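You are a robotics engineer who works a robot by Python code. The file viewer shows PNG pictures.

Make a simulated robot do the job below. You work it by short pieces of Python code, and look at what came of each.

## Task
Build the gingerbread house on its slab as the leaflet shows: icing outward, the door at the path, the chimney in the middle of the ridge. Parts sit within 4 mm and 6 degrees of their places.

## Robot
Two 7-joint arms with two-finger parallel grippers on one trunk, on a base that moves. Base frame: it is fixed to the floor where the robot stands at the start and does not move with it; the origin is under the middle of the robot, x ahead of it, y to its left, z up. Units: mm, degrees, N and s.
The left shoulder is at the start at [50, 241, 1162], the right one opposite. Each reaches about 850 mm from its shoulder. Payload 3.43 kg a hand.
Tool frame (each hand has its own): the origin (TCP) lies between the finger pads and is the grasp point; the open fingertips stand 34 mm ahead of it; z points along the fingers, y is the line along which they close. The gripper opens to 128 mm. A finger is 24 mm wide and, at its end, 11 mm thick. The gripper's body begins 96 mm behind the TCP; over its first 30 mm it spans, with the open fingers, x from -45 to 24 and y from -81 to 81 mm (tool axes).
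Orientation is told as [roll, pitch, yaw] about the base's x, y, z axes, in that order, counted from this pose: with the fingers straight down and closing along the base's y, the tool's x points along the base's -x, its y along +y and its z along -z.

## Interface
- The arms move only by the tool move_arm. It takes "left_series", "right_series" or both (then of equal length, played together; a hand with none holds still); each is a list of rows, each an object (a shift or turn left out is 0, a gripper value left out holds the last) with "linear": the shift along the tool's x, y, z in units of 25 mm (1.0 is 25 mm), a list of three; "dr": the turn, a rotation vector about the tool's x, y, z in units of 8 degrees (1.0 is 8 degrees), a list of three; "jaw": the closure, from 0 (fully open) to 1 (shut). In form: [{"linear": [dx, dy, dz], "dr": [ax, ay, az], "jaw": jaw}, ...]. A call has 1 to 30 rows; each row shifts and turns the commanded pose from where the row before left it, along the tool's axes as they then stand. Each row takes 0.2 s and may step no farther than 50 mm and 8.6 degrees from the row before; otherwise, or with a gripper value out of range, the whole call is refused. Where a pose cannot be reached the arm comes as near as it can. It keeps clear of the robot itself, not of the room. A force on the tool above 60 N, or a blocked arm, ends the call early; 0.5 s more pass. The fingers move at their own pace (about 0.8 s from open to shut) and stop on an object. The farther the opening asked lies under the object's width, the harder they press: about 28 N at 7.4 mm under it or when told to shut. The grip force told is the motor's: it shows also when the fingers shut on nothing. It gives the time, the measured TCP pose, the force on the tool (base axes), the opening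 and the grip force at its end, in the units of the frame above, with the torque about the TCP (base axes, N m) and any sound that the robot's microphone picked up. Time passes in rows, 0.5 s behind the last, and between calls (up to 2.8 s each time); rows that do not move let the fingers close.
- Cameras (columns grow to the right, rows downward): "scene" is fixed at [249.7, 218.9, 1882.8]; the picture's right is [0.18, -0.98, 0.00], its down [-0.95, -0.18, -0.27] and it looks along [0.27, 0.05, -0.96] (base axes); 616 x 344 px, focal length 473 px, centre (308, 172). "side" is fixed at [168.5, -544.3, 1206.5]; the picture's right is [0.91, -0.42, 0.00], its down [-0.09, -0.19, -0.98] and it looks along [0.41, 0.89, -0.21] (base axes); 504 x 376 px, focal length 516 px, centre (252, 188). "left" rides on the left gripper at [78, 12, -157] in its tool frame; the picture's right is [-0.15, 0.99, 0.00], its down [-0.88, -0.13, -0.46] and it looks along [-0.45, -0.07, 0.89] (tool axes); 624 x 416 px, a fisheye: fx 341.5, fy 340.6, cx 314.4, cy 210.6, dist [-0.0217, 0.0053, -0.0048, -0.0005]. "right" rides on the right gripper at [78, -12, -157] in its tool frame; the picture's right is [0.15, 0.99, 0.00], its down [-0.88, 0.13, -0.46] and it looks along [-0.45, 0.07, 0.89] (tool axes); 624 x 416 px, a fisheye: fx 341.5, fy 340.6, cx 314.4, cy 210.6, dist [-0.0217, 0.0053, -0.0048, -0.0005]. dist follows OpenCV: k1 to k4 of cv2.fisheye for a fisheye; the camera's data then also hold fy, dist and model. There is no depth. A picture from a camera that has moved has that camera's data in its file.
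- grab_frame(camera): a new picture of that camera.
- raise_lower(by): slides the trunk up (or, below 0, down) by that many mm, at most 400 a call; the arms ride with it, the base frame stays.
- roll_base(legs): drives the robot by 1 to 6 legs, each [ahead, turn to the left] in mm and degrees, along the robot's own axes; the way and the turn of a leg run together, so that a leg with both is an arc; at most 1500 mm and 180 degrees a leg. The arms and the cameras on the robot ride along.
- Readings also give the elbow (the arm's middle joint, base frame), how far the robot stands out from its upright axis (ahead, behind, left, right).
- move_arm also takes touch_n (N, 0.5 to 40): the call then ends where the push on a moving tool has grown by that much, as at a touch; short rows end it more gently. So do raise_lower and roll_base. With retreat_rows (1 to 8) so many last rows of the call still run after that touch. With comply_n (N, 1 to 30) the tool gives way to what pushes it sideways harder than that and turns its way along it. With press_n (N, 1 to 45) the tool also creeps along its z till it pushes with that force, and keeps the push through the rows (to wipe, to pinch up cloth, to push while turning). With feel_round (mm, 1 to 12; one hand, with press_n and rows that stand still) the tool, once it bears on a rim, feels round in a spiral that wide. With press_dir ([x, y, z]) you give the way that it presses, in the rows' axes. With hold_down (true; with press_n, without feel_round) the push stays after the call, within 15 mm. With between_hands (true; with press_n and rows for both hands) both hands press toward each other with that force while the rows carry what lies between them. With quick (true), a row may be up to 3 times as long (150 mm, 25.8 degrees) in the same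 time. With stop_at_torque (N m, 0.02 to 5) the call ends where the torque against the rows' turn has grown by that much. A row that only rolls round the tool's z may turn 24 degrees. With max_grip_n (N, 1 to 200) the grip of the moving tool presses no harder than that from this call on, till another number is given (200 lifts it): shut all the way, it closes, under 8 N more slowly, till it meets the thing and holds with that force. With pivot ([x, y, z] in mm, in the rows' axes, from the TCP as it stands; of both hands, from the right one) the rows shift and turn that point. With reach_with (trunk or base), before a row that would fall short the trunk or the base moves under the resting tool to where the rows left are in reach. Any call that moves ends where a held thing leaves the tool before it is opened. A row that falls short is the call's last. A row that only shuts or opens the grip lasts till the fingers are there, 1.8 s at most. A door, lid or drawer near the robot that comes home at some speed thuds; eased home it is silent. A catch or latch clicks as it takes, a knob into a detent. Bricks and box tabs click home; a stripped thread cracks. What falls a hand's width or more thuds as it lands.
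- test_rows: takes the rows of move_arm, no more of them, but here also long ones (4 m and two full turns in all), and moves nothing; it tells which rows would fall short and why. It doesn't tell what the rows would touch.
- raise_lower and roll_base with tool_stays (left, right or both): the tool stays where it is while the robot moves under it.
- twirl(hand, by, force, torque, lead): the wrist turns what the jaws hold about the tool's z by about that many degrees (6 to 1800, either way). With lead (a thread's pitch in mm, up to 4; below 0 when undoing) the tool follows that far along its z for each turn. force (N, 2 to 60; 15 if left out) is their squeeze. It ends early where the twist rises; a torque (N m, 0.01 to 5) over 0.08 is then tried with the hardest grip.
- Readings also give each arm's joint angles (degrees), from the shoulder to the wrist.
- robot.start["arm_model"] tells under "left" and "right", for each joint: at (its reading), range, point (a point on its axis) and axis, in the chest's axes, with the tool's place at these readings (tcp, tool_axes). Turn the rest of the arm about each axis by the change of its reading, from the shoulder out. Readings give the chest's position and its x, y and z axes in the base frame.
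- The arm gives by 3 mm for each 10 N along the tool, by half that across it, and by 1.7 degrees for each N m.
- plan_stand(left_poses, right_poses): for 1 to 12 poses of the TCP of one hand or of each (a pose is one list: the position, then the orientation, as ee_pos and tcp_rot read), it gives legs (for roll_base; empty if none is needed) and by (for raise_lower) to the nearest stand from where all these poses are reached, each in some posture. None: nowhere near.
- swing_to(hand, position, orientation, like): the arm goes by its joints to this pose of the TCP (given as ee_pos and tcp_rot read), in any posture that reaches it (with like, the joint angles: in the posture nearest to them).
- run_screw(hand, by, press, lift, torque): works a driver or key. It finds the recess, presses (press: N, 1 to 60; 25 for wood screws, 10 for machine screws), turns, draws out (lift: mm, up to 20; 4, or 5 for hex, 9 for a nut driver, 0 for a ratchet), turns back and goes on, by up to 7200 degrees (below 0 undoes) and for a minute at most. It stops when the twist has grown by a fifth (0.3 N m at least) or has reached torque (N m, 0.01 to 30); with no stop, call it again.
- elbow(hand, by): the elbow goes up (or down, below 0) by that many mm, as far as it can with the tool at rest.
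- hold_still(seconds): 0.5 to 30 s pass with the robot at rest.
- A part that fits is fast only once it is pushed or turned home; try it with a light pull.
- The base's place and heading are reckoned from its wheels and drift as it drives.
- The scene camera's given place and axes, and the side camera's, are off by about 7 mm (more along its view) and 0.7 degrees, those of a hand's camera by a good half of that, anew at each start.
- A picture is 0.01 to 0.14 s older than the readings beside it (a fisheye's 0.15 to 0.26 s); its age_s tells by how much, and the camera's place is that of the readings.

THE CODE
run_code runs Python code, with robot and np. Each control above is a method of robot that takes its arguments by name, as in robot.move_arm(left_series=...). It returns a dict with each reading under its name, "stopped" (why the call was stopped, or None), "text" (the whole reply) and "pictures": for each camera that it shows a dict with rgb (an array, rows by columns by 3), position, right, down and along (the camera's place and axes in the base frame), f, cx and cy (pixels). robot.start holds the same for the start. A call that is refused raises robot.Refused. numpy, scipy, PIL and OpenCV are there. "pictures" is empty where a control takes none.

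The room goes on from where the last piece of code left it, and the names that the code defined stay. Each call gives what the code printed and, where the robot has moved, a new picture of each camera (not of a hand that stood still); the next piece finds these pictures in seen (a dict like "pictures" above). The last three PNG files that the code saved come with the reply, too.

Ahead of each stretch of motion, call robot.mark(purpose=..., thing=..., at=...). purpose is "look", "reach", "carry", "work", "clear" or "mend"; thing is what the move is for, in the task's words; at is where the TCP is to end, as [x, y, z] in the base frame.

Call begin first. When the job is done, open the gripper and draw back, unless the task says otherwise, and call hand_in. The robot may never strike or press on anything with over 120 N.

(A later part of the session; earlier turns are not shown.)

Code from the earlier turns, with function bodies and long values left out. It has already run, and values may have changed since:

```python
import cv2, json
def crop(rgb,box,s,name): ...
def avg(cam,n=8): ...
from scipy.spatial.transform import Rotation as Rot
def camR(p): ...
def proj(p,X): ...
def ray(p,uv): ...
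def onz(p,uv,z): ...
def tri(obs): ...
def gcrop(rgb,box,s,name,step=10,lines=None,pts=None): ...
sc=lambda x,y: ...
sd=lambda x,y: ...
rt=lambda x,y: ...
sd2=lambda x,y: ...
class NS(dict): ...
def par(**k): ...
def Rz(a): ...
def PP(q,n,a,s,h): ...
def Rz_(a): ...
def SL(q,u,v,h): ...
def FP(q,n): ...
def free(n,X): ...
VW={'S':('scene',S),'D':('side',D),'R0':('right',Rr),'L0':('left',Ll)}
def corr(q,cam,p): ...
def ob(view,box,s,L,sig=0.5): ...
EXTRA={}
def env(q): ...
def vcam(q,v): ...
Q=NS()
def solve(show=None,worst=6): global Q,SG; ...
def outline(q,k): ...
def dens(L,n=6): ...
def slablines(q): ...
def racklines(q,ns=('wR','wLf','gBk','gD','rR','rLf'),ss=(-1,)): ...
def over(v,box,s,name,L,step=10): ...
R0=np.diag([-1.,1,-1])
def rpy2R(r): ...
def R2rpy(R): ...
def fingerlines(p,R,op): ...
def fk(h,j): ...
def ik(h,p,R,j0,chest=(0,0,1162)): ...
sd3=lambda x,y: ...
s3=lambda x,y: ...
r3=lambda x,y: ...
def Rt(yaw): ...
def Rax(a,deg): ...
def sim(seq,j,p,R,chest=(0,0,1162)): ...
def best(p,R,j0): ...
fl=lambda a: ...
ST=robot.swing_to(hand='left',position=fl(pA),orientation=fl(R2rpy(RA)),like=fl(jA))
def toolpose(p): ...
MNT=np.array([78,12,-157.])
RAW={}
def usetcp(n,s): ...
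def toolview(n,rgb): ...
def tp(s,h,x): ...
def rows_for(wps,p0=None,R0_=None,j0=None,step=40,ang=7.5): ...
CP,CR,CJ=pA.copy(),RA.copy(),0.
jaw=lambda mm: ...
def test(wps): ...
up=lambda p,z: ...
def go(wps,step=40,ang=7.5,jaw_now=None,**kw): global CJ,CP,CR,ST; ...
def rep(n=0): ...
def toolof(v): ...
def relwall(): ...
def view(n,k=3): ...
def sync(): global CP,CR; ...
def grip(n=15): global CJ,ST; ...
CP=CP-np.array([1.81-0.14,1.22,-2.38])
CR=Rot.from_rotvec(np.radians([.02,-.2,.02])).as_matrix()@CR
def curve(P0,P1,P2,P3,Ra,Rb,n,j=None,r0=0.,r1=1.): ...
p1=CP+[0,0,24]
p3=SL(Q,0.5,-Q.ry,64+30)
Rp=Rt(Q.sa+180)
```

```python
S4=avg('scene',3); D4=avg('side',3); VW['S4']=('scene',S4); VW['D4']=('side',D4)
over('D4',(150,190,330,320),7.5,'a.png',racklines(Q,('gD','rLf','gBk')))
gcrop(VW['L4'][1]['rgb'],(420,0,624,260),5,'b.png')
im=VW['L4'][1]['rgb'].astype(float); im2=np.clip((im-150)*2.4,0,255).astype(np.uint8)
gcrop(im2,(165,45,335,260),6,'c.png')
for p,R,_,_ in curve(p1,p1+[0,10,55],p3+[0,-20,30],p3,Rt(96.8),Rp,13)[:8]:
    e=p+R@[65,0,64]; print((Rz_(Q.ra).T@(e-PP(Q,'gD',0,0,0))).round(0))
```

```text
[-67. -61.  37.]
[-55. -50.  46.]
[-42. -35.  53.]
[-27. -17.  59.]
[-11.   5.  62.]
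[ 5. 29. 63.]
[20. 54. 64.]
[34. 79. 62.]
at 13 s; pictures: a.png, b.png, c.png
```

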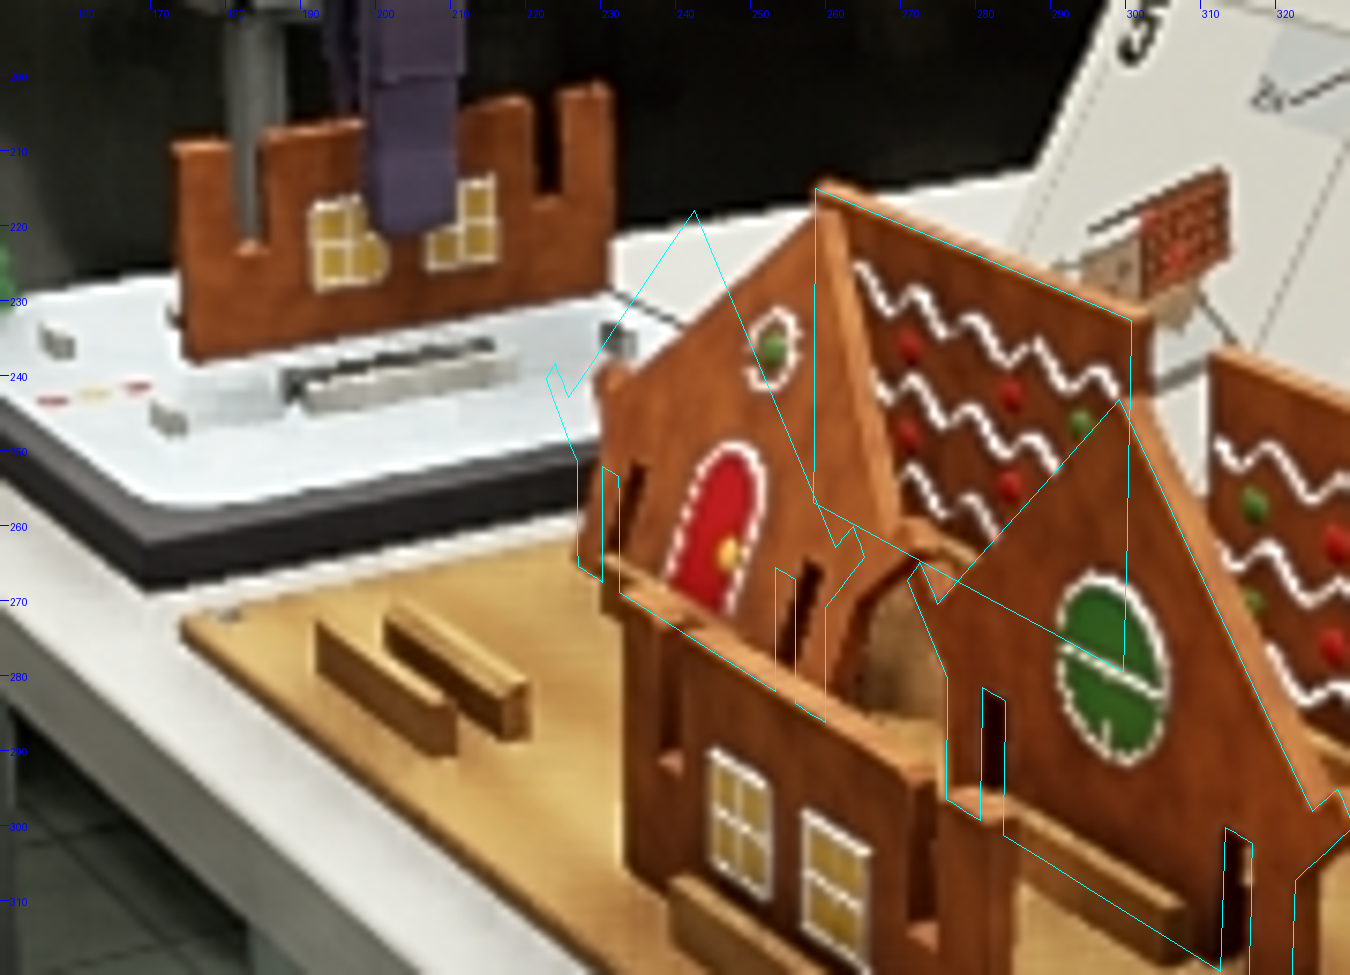

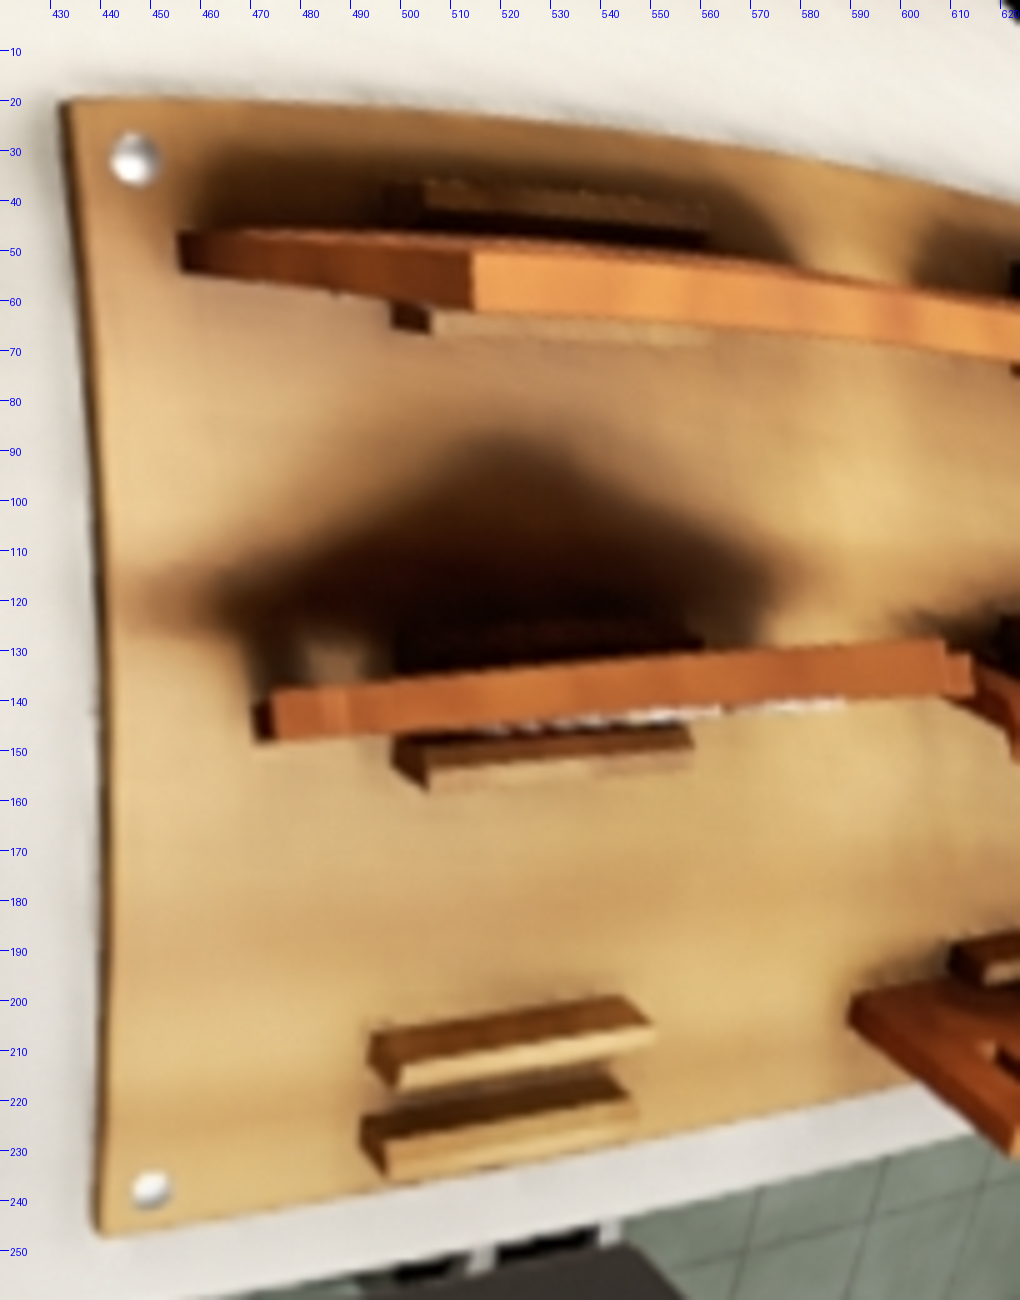

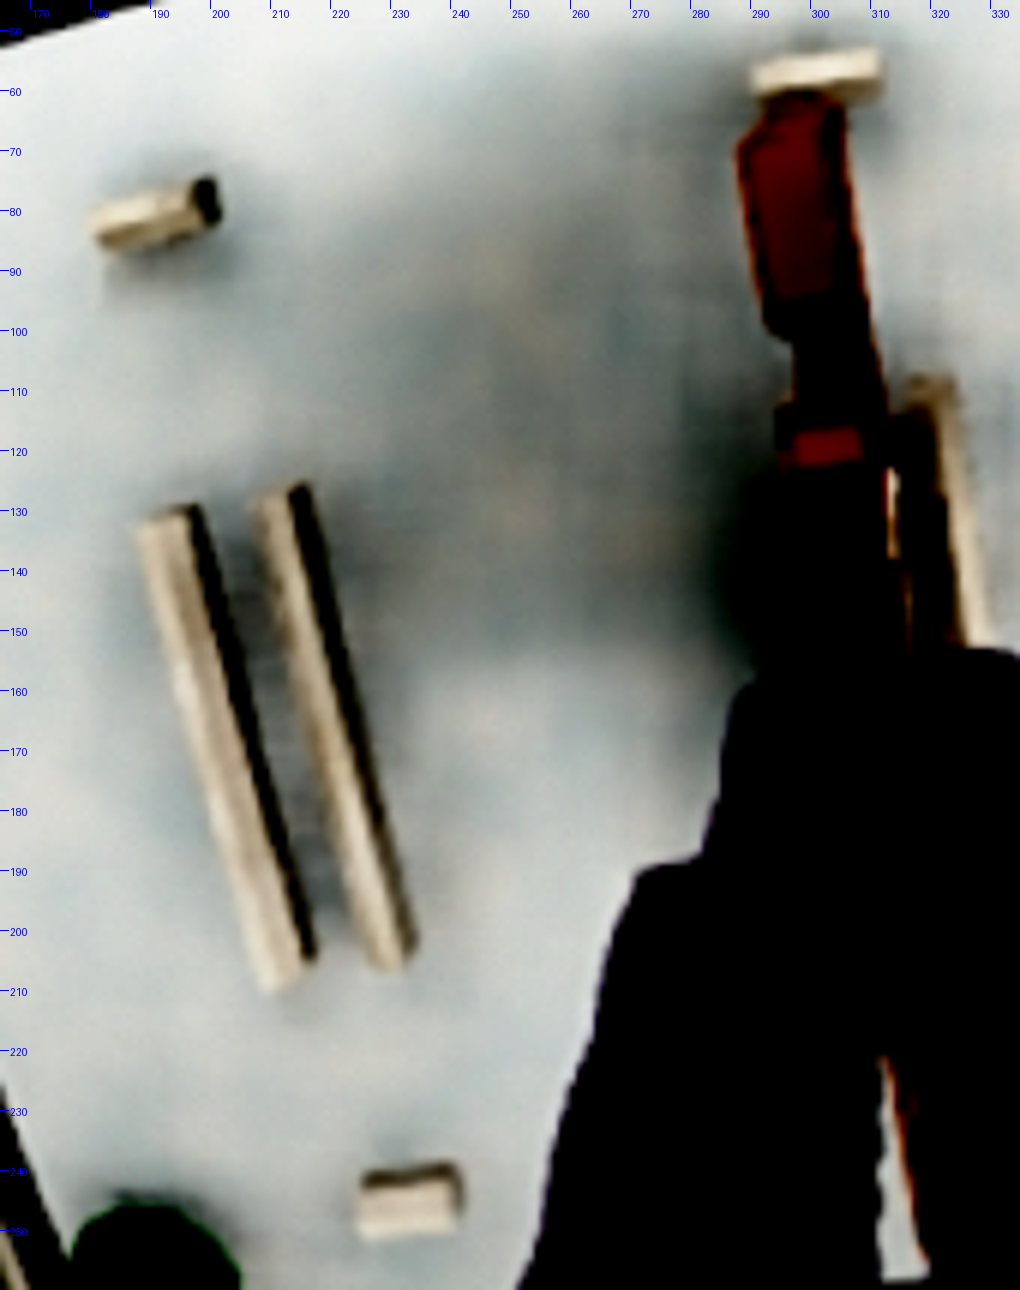

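```python
HELD={}
def hold(n,p0,Rm,sig=(1.5,.3,1.,.3,.5,.3)):
    "part frame (x=back normal,y=a,z=h) in the tool"
    HELD[n]=(np.array(p0,float),Rm); par(**{f'{n}_h{i}':(0,sig[i]) for i in range(6)})
def HP(q,n):
    p0,Rm=HELD[n]; dR=Rot.from_rotvec(np.radians([q[f'{n}_h{i}'] for i in(3,4,5)])).as_matrix(); c=np.array([0,0,20.])
    return c+dR@(p0-c)+np.array([q[f'{n}_h{i}'] for i in range(3)]),dR@Rm
def Hh(q,n,a,s,h):
    p,R=HP(q,n); return p+R@np.array([s*q.t/2,a,h])
def TP(q,v):
    s=RAW[v][1]; R=rpy2R(s['left_tcp_rot']); c=np.array(s['left_ee_pos'])+R@MNT+np.array([q[f'{v}_e{i}'] for i in range(3)])
    R=Rot.from_rotvec(np.radians([q[f'{v}_e{i}'] for i in range(3,6)])).as_matrix()@R
    return c-R@MNT,R
def Wt(q,v,x):
    p,R=TP(q,v); return p+R@np.array(x)
EXTRA.update(H=Hh,W=Wt)
def partpose(q,n): return PP(q,n,0,0,0),Rz_(q.ra+q[n+'_a'])
def hold_from(n,pose,s,**k):
    R=rpy2R(s['left_tcp_rot']); p=R.T@(pose[0]-s['left_ee_pos']); Rm=R.T@pose[1]
    ax=np.cross(Rm[:,0],[0,np.sign(Rm[1,0]),0]); Rm=Rot.from_rotvec(ax).as_matrix()@Rm; p[1]=0; hold(n,p,Rm,**k); print('held',p,Rm.ravel())
hold_from('w1',partpose(Q,'wLf'),RAW['L3'][1])
par(wch=(6.5,1.5),fty=(11,2)); free('sFL',(610,335,867))
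ob('L4',(130,0),3.6,[("B(sh,-sv,-ice)",948,3),("B(-sh,-sv,-ice)",1009,909)])
ob('L4',(420,0),5,[("F('sFL')",134,158),("F('sNL')",151,1189),("P('rLf',rL,1,0)",177,232),("P('rLf',rL,-1,0)",180,271),("P('rLf',rL,1,rW)",472,253),("P('rLf',rL,-1,rW)",474,310),("P('wR',wL,1,0)",848,990),("P('wR',wL,-1,0)",850,1025)])
ob('L4',(165,45),6,[("B(st,-ry,sth)",816,74),("B(st,ry,sth)",142,213),("B(-st,ry,sth)",408,1213),("B(rl,ry+rg,rh)",158,517),("B(-rl,ry+rg,rh)",282,986),("B(rl,ry-rg,rh)",269,493),("B(-rl,ry-rg,rh)",387,970),("B(rl,-ry-rg,rh)",930,375)],0.7)
ob('T',(260,40),6,[("H('w1',-wL,1,wH)",170,176),("H('w1',-wL,-1,0)",266,135),("H('w1',-ws+wch,1,wH)",219,499),("H('w1',-ws+wch,-1,wH)",294,490),("H('w1',-ws-wch,1,wH)",195,337),("H('w1',-ws-wch,-1,wH)",272,326)])
ob('D',(150,190),7.5,[("W('L4',H('w1',wL,-1,wH))",174,152),("W('L4',H('w1',-wL,-1,wH))",612,88),("W('L4',H('w1',wL,-1,0))",187,364),("W('L4',H('w1',-wL,-1,0))",614,290),("W('L4',H('w1',ws,-1,wsh))",252,255),("W('L4',H('w1',-ws,-1,wsh))",548,207),("W('L4',[0,fty,fz])",414,235)])
solve(['ra','z','t','w','left','L4','f','s','r'])
def held_on_slab(v,n):
    p,R=TP(Q,v); hp,hR=HP(Q,n); Rs=Rz_(Q.sa); return Rs.T@(p+R@hp-SL(Q,0,0,0)),Rot.from_matrix(Rs.T@R@hR).as_euler('xyz',degrees=True)
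print(held_on_slab('L4','w1'),HP(Q,'w1')[0])
def heldlines(v,n,k,ss=(-1,1)): return [[Wt(Q,v,Hh(Q,n,a,s,h)) for a,h in outline(Q,k)] for s in ss]
over('L4',(100,0,440,300),4,'a.png',slablines(Q)+heldlines('L4','w1','w'),50)
```

```text
held [-0.92  0.   63.99] [ 0. -1. -0. -1. -0. -0.  0.  0. -1.]
rms {'S': 0.25, 'D': 0.29, 'R0': 0.35, 'L0': 0.3, 'L1': 0.31, 'T': 0.47, 'L2': 0.25, 'L4': 0.41}
   D W('L4',[0,fty,fz]) [ 0.45 -1.56]
   L4 P('wR',wL,-1,0) [-1.06 -0.96]
   T [fw,-14.85,fz] [ 1.13 -0.35]
   R0 P('wLf',-wL,-1,wH) [ 1.1  -0.24]
   T [-fw,-63.95,fz] [0.17 1.12]
   L4 B(rl,-ry-rg,rh) [-0.18  1.05]
ra=6.82±0.18; zr=868.05±0.81; t=6.39±0.10; wL=64.66±0.19; wH=58.22±0.36; ws=44.74±0.23; wsw=4.43±0.49; wsh=27.76±0.40; rL=67.60±0.19; rW=84.11±0.41; wR_x=469.07±0.56; wR_y=81.89±0.66; wR_l=-0.24±0.26; wR_a=0.09±0.18; wLf_x=449.50±0.50; wLf_y=244.01±0.49; wLf_l=0.06±0.31; wLf_a=-0.15±0.17; rR_x=617.21±0.79; rR_y=99.40±0.70; rR_l=0.03±0.27; rR_a=-0.08±0.20; rLf_x=597.80±0.60; rLf_y=261.65±0.55; rLf_l=-0.04±0.19; rLf_a=0.07±0.18; sx=507.25±0.57; sy=474.85±0.66; sa=6.69±0.13; zs=876.29±0.91; sh=103.65±0.32; sv=109.18±0.37; ry=39.77±0.21; rg=7.47±0.21; rl=31.98±0.23; rh=7.50±0.75; st=68.85±0.33; sth=7.25±0.85; zt=861.10±1.02; scene_t0=1.91±2.63; scene_r0=0.04±0.16; scene_t1=1.01±2.82; scene_r1=-0.18±0.15; scene_t2=-5.49±2.11; scene_r2=-0.11±0.11; side_t0=4.87±1.47; side_r0=0.01±0.09; side_t1=-1.34±1.19; side_r1=-0.25±0.10; side_t2=12.18±2.23; side_r2=-0.21±0.10; left_t0=-0.66±0.37; left_r0=-0.26±0.09; left_t1=4.58±0.45; left_r1=0.14±0.09; left_t2=3.16±0.62; left_r2=-0.29±0.10; right_t0=3.93±1.43; right_r0=0.14±0.15; right_t1=-0.86±1.39; right_r1=-0.33±0.14; right_t2=5.74±1.41; right_r2=0.11±0.10; sNR_0=462.39±0.86; sNR_1=7.67±1.00; sNR_2=867.63±1.11; sNL_0=426.02±0.54; sNL_1=314.62±0.59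; sNL_2=866.69±0.96; sFR_0=644.95±17.35; sFR_1=33.88±21.14; sFR_2=864.58±12.68; tc_0=359.59±1.25; tc_1=583.37±3.70; tc_2=857.08±2.22; fw=11.42±0.14; fz=32.73±0.62; L4_e0=0.13±0.54; L4_e1=0.17±0.57; L4_e2=1.02±0.60; L4_e3=0.02±0.09; L4_e4=-0.00±0.09; L4_e5=0.01±0.08; w1_h0=0.78±0.28; w1_h1=-0.12±0.22; w1_h2=-0.03±0.72; w1_h3=0.12±0.23; w1_h4=0.05±0.25; w1_h5=0.15±0.23; wch=6.78±0.13; fty=11.08±1.60; sFL_0=603.63±2.22; sFL_1=335.74±11.00; sFL_2=866.23±27.85
(array([  1.01, -38.73,  19.25]), array([-0.46, -0.05, 89.77])) [-0.11 -0.22 63.97]
at 13 s; pictures: a.png
```

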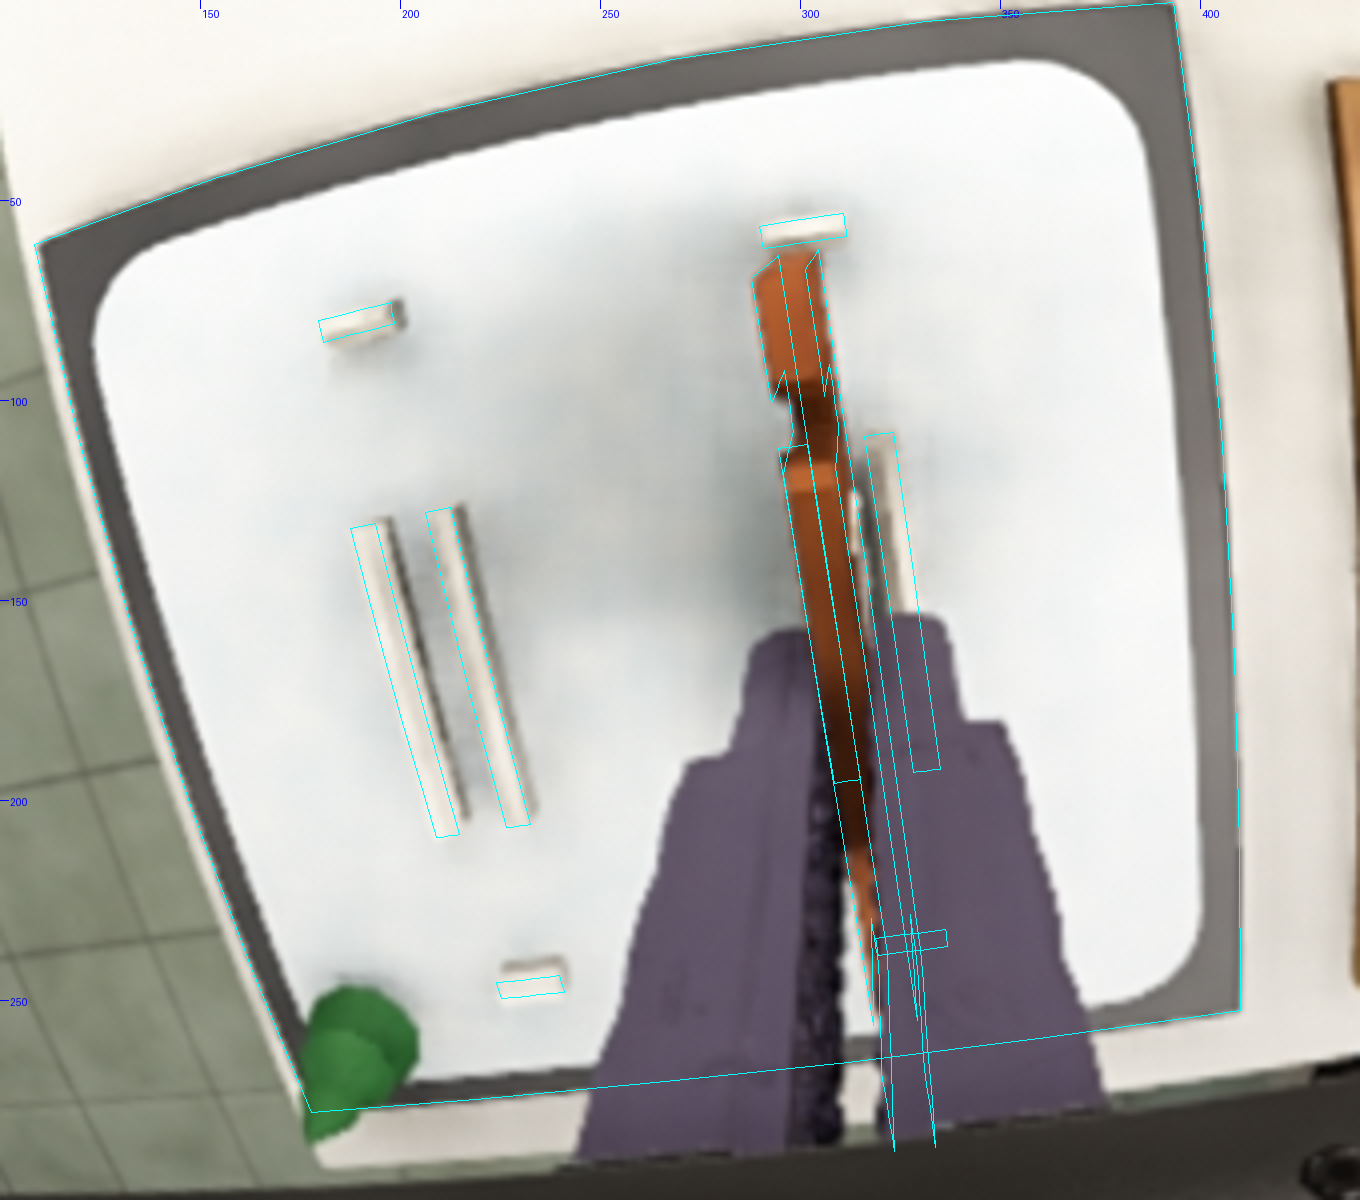

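```python
def sv(u,v,h): return Rz_(Q.sa)@np.array([u,v,h],float)
Rn=Rz_(0.2)@Rax(sv(0,1,0),0.2)@CR
go([(CP+sv(-0.75,-1.0,-7),Rn,None,3),(CP+sv(-0.75,-1.0,-17),Rn,None,2.5),(CP+sv(-0.75,-1.0,-20.0),Rn,None,1)],touch_n=5)
view('L5'); Q.update({f'L5_e{i}':Q[f'L4_e{i}'] for i in range(6)})
print(held_on_slab('L5','w1'))
over('L5',(100,0,440,300),4,'a.png',slablines(Q),50)
gcrop(avg('side',3)['rgb'],(140,190,280,280),8,'b.png')
```

```text
10 rows; stopped: None | t 15.4 pos [512.6, 435.0, 941.9] rot [0.1, -0.2, -173.5] 
 err [ 0.47 -0.14  2.33] [-0.1  -0.01 -0.37] F [1.8, 1.3, 3.4] T [0.07, 0.13, -0.06] open 5.3 13.9 
 j [112.2, 57.6, -121.4, 77.1, -75.6, 80.9, 21.7] chest [-0.5, -0.1, 1162.3] [-0.8, 2.1, 0.1]
["left joints allow a turn about the tool's z of: [190.0, -150.0]"]
(array([  0.51, -39.85,   2.65]), array([ 0.14, -0.05, 89.67]))
at 15 s; pictures: scene, left, side, a.png, b.png
```

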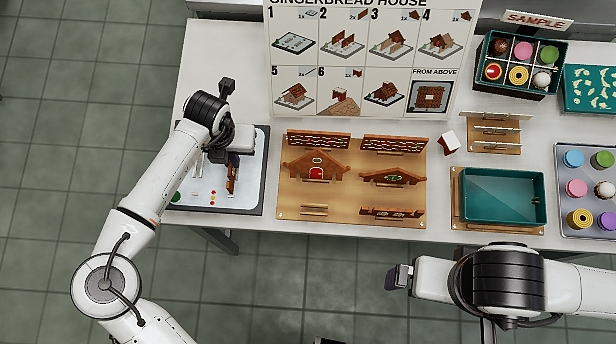

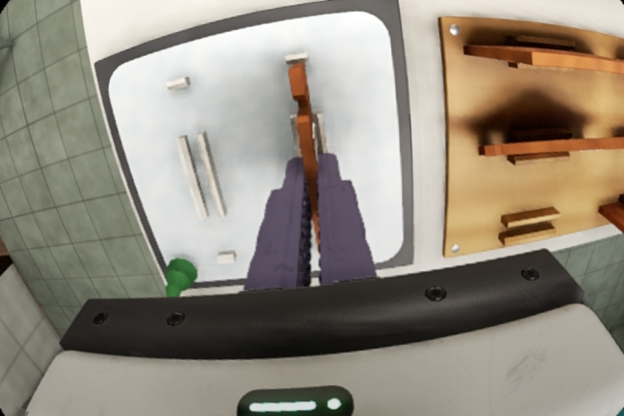

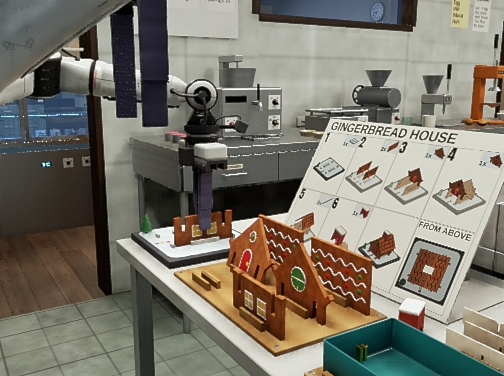

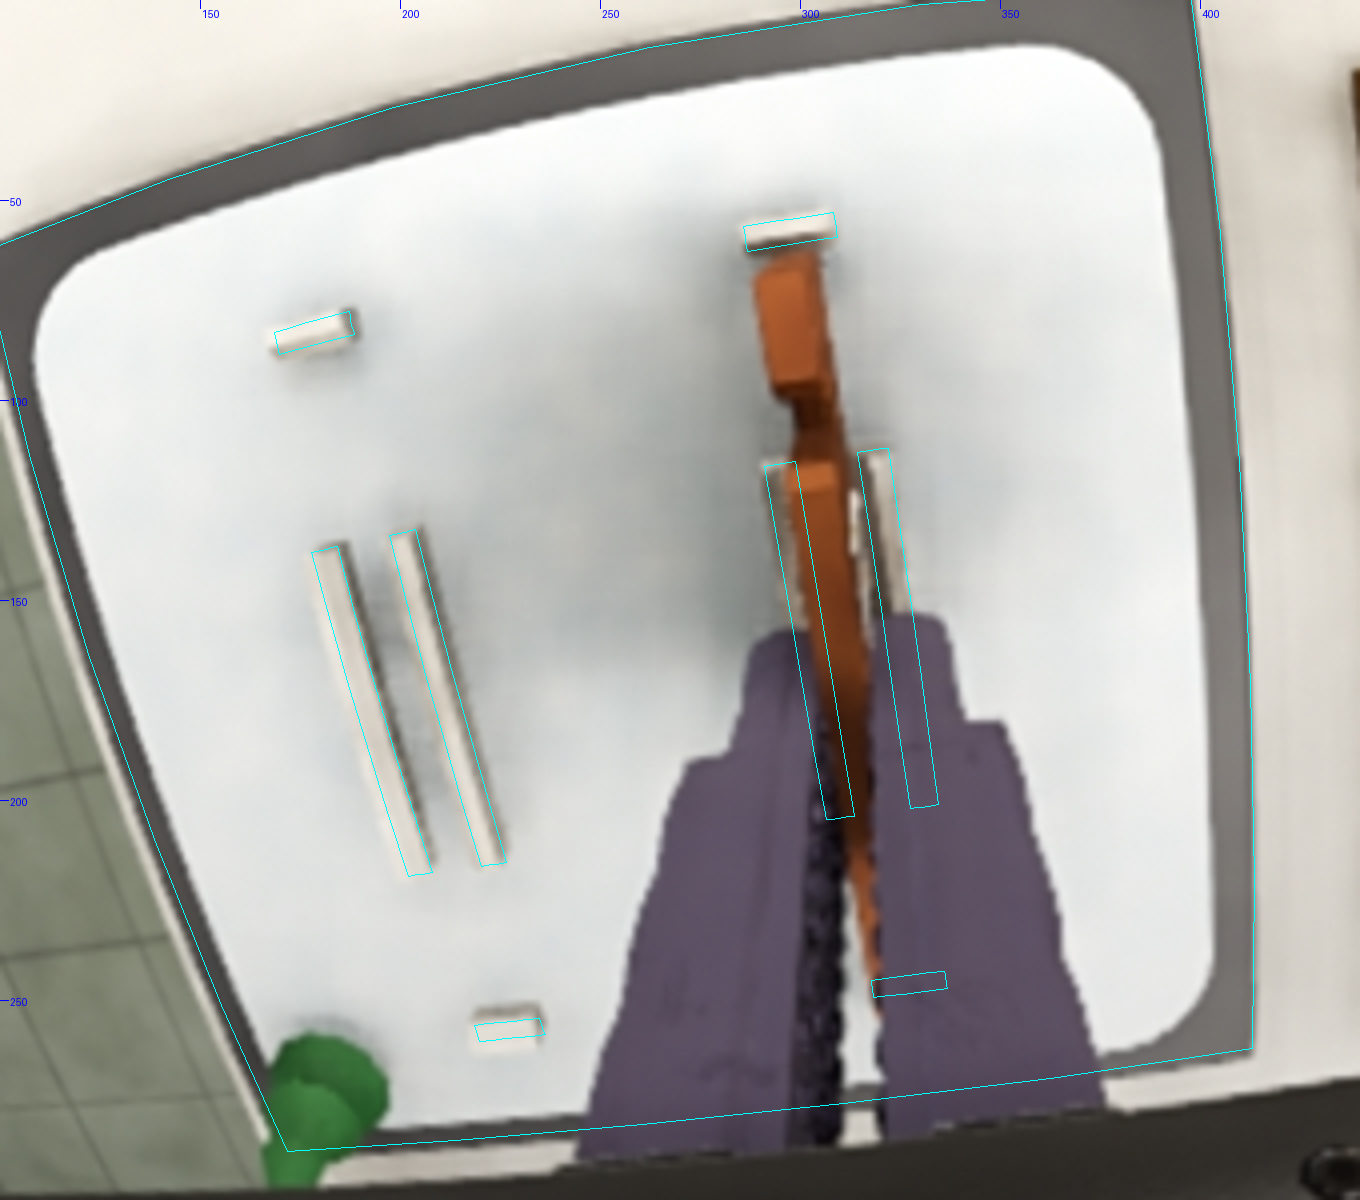

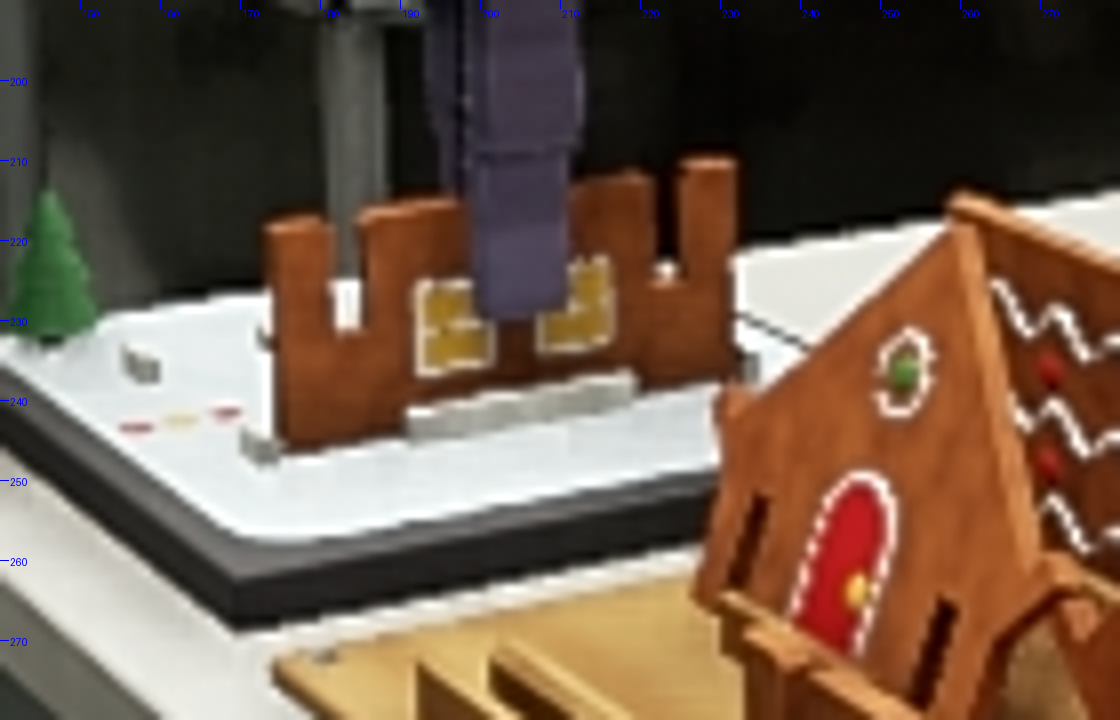

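```python
def PP(q,n,a,s,h):
    l=np.radians(q[n+'_l']); x=s*q.t/2
    return np.array([q[n+'_x'],q[n+'_y'],q.zr+abs(np.sin(l))*q.t/2*(abs(l)>.05)])+Rz_(q.ra+q[n+'_a'])@np.array([x*np.cos(l)+h*np.sin(l),a,h*np.cos(l)-x*np.sin(l)])
def partpose(q,n): return PP(q,n,0,0,0),Rz_(q.ra+q[n+'_a'])@Rax([0,1,0],q[n+'_l'])
par(gD2_x=524,gD2_y=253,gD2_l=(16,10),gD2_a=(0,1))
ob('D',(150,190),7.5,[("P('gD2',0,-1,gH)",820,213),("P('gD2',gB,-1,0)",571,556)],0.8)
ob('L4',(420,0),5,[("P('gD2',gB,1,0)",251,704),("P('gD2',gB,-1,0)",255,745),("P('gD2',gea,1,geh)",271,690),("P('gD2',gea,-1,geh)",275,740),("P('gD2',0,1,gH)",946,638)])
solve(['gD2','z'],3)
from scipy.spatial import cKDTree
def platepts(k,d=2.5):
    o=np.array(outline(Q,k),np.float32); E=np.concatenate([np.linspace(o[i],o[i+1],int(np.linalg.norm(o[i+1]-o[i])/1.5)+2) for i in range(len(o)-1)])
    G=[(a,h) for a in np.arange(-75,75,d) for h in np.arange(0,106,d) if cv2.pointPolygonTest(o,(float(a),float(h)),False)>0]
    A=np.r_[E,G]; return np.concatenate([np.c_[np.full(len(A),s*Q.t/2),A] for s in(-1,1)]+[np.c_[np.zeros(len(E)),E]])
PTS={k:platepts(k) for k in 'wgr'}
def boxpts(lo,hi,d=4):
    ax=[np.linspace(l,h,int((h-l)/d)+2) for l,h in zip(lo,hi)]; G=np.stack(np.meshgrid(*ax,indexing='ij'),-1); m=np.ones(G.shape[:3],bool); m[1:-1,1:-1,1:-1]=False; return G[m]
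def handpts(op):
    f=np.r_[boxpts((-12,op/2,-10),(12,op/2+11,34),3),boxpts((-13,op/2,-96),(13,op/2+18,-10),4)]
    return np.r_[f,f*[1,-1,1],boxpts((-45,-81,-135),(26,81,-96),8),boxpts((-55,-55,-290),(55,55,-135),12),boxpts((55,-12,-190),(105,36,-140),8)]
put=lambda pose,X:pose[0]+X@pose[1].T
WORLD={n:put(partpose(Q,n),PTS[n[0]]) for n in('wR','gBk','gD2','rR','rLf')}
slabpose=lambda u,v,h,yaw:(SL(Q,u,v,h),Rz_(Q.sa+yaw))
WORLD['wall1']=put(slabpose(0,-40,1,90),PTS['w'])
WORLD['slab']=put(slabpose(0,0,0,0),boxpts((-104,-110,-1),(104,110,0)))
WORLD['tree']=put(slabpose(-80,87,0,0),boxpts((-13,-13,0),(13,13,48)))
WORLD['chim']=put((np.array([653,-28,861.]),Rz_(34)),boxpts((-21,-14,0),(21,14,44),3))
lb=np.array([718,-26,861.]); U=Rz_(Q.ra)[:,0]; V=Rz_(Q.ra)[:,1]
WORLD['leaflet']=np.array([lb+Rz_(9.3)@[h*0.56,v,h] for v in np.arange(0,420,8) for h in np.arange(0,290,8)])
for n in('wLf','wR','gBk','gD','rR','rLf'):
    b=boxpts((5,-30,0),(10.5,30,14),3); WORLD['rail'+n]=put(partpose(Q,n),np.r_[b,b*[-1,1,1]])
WORLD['righthand']=put((np.array(ST['right_ee_pos']),R0),handpts(128))
def clear(wps,op,held=None,skip=(),lim=25):
    X=handpts(op)
    if held: X=np.r_[X,put(HP(Q,held[0]),PTS[held[1]][::2])]
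    T=cKDTree(X); p,R=CP,CR; best_={}
    for i,w in enumerate(wps):
        rv=Rot.from_matrix(w[1]@R.T).as_rotvec(); n=int(max(np.linalg.norm(w[0]-p)/6,np.degrees(np.linalg.norm(rv))/3))+1
        for t in np.arange(1,n+1)/n:
            pp=p+(w[0]-p)*t; RR=Rot.from_rotvec(rv*t).as_matrix()@R
            for k,Y in WORLD.items():
                if k in skip: continue
                d=T.query((Y-pp)@RR,distance_upper_bound=lim)[0].min()
                if d<best_.get(k,(lim,))[0]: best_[k]=(round(float(d),1),round(i+t,1))
        p,R=w[0],w[1]
    print('rows',len(rows_for(wps,ang=8.5)),'clearances',best_)
p1=CP+[0,0,42]; p3=PP(Q,'wR',0,0,115); Rg=Rt(Q.ra+Q.wR_a+270)
Wp=[(p1,CR,None,15)]+curve(p1,p1+[-10,-10,75],p3+[-15,30,100],p3,CR,Rg,14,jaw(28))+[(p3-[0,0,11],Rg,None,5)]
clear(Wp,26,lim=60)
over('S4',(270,120,435,230),8,'a.png',racklines(Q,('gD2','wR')))
```

```text
rms {'S': 0.24, 'D': 0.3, 'R0': 0.35, 'L0': 0.3, 'L1': 0.3, 'T': 0.47, 'L2': 0.25, 'L4': 0.38}
   D W('L4',[0,fty,fz]) [ 0.46 -1.53]
   L4 P('wR',wL,-1,0) [-0.99 -0.88]
   T [fw,-14.85,fz] [ 1.13 -0.35]
zr=867.99±0.79; zs=876.24±0.91; zt=861.05±1.01; gD2_x=521.42±0.80; gD2_y=253.35±0.60; gD2_l=19.91±0.35; gD2_a=-0.41±0.45
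rows 20 clearances {'wall1': (9.8, np.float64(0.6)), 'slab': (34.5, np.float64(0.1)), 'righthand': (45.0, np.float64(12.0)), 'gBk': (41.9, np.float64(16.0)), 'wR': (15.2, np.float64(16.0)), 'railwR': (56.0, np.float64(16.0))}
at 15 s; pictures: a.png
```

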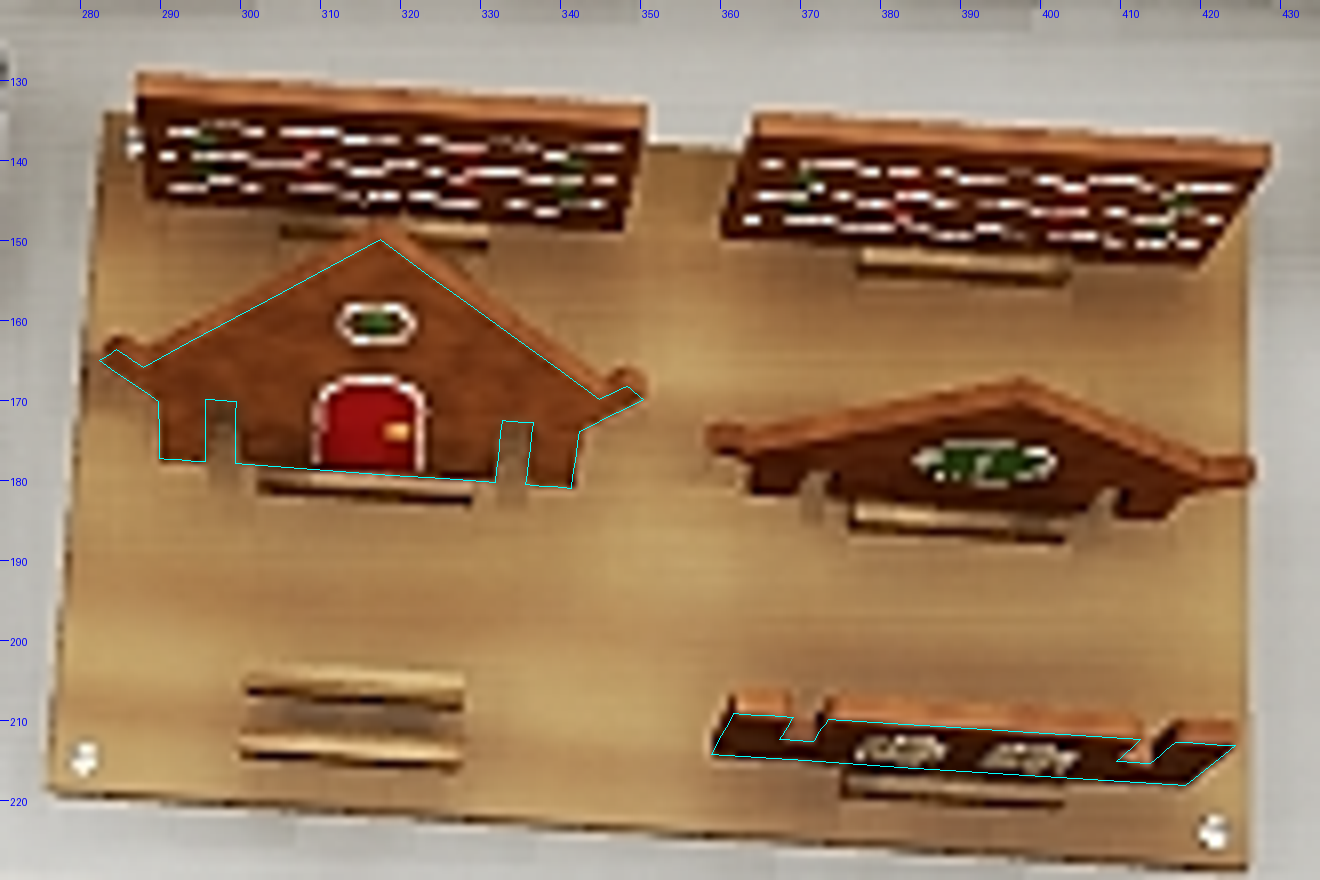

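```python
print(robot.test_rows(left_series=rows_for(Wp,ang=8.5))['text'])
def release(mm):
    global ST,CJ
    ST=robot.move_arm(left_series=[dict(jaw=jaw(mm))]); CJ=jaw(mm); rep(1)
robot.mark(purpose='clear',thing='side wall',at=fl(p1))
release(28)
robot.mark(purpose='reach',thing='second side wall',at=fl(PP(Q,'wR',0,0,63)))
go(Wp,ang=8.5)
view('L6')
def plines(pose,k,ss=(-1,1)): return [[pose[0]+pose[1]@[s*Q.t/2,a,h] for a,h in outline(Q,k)] for s in ss]
gcrop(VW['L6'][1]['rgb'],(240,0,560,290),4.5,'a.png')
VW['D6']=('side',avg('side',3)); VW['S6']=('scene',avg('scene',3))
over('D6',(140,190,280,280),8,'b.png',plines(slabpose(0,-40,0,90),'w',(-1,)))
over('S6',(158,115,278,222),9,'c.png',plines(slabpose(0,-40,0,90),'w',(-1,)))
```

```text
every row is in reach
1 rows; stopped: None | t 16.6 pos [512.5, 435.1, 941.8] rot [0.1, -0.2, -173.5] 
 err [ 0.37 -0.04  2.23] [-0.1  -0.01 -0.37] F [0.2, 0.4, -0.4] T [-0.03, -0.02, -0.02] open 28.5 0.1 
 j [112.2, 57.6, -121.3, 77.1, -75.5, 81.0, 21.7] chest [-0.3, -0.0, 1162.2] [-0.8, 2.1, 0.1]
["left joints allow a turn about the tool's z of: [190.0, -150.0]"]
20 rows; stopped: None | t 20.9 pos [468.3, 81.3, 972.3] rot [-0.1, 0.1, -83.2] 
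 err [-0.36 -0.51  0.31] [ 0.09  0.11 -0.12] F [0.1, 0.9, -0.3] T [0.02, 0.03, 0.0] open 28.5 0.1 
 j [119.9, 18.3, -121.5, 92.6, -60.9, 70.2, 157.8] chest [-0.3, -0.0, 1162.5] [-0.8, 2.1, 0.1]
["left joints allow a turn about the tool's z of: [330.0, -30.0]"]
at 21 s; pictures: scene, left, side, a.png, b.png, c.png
```

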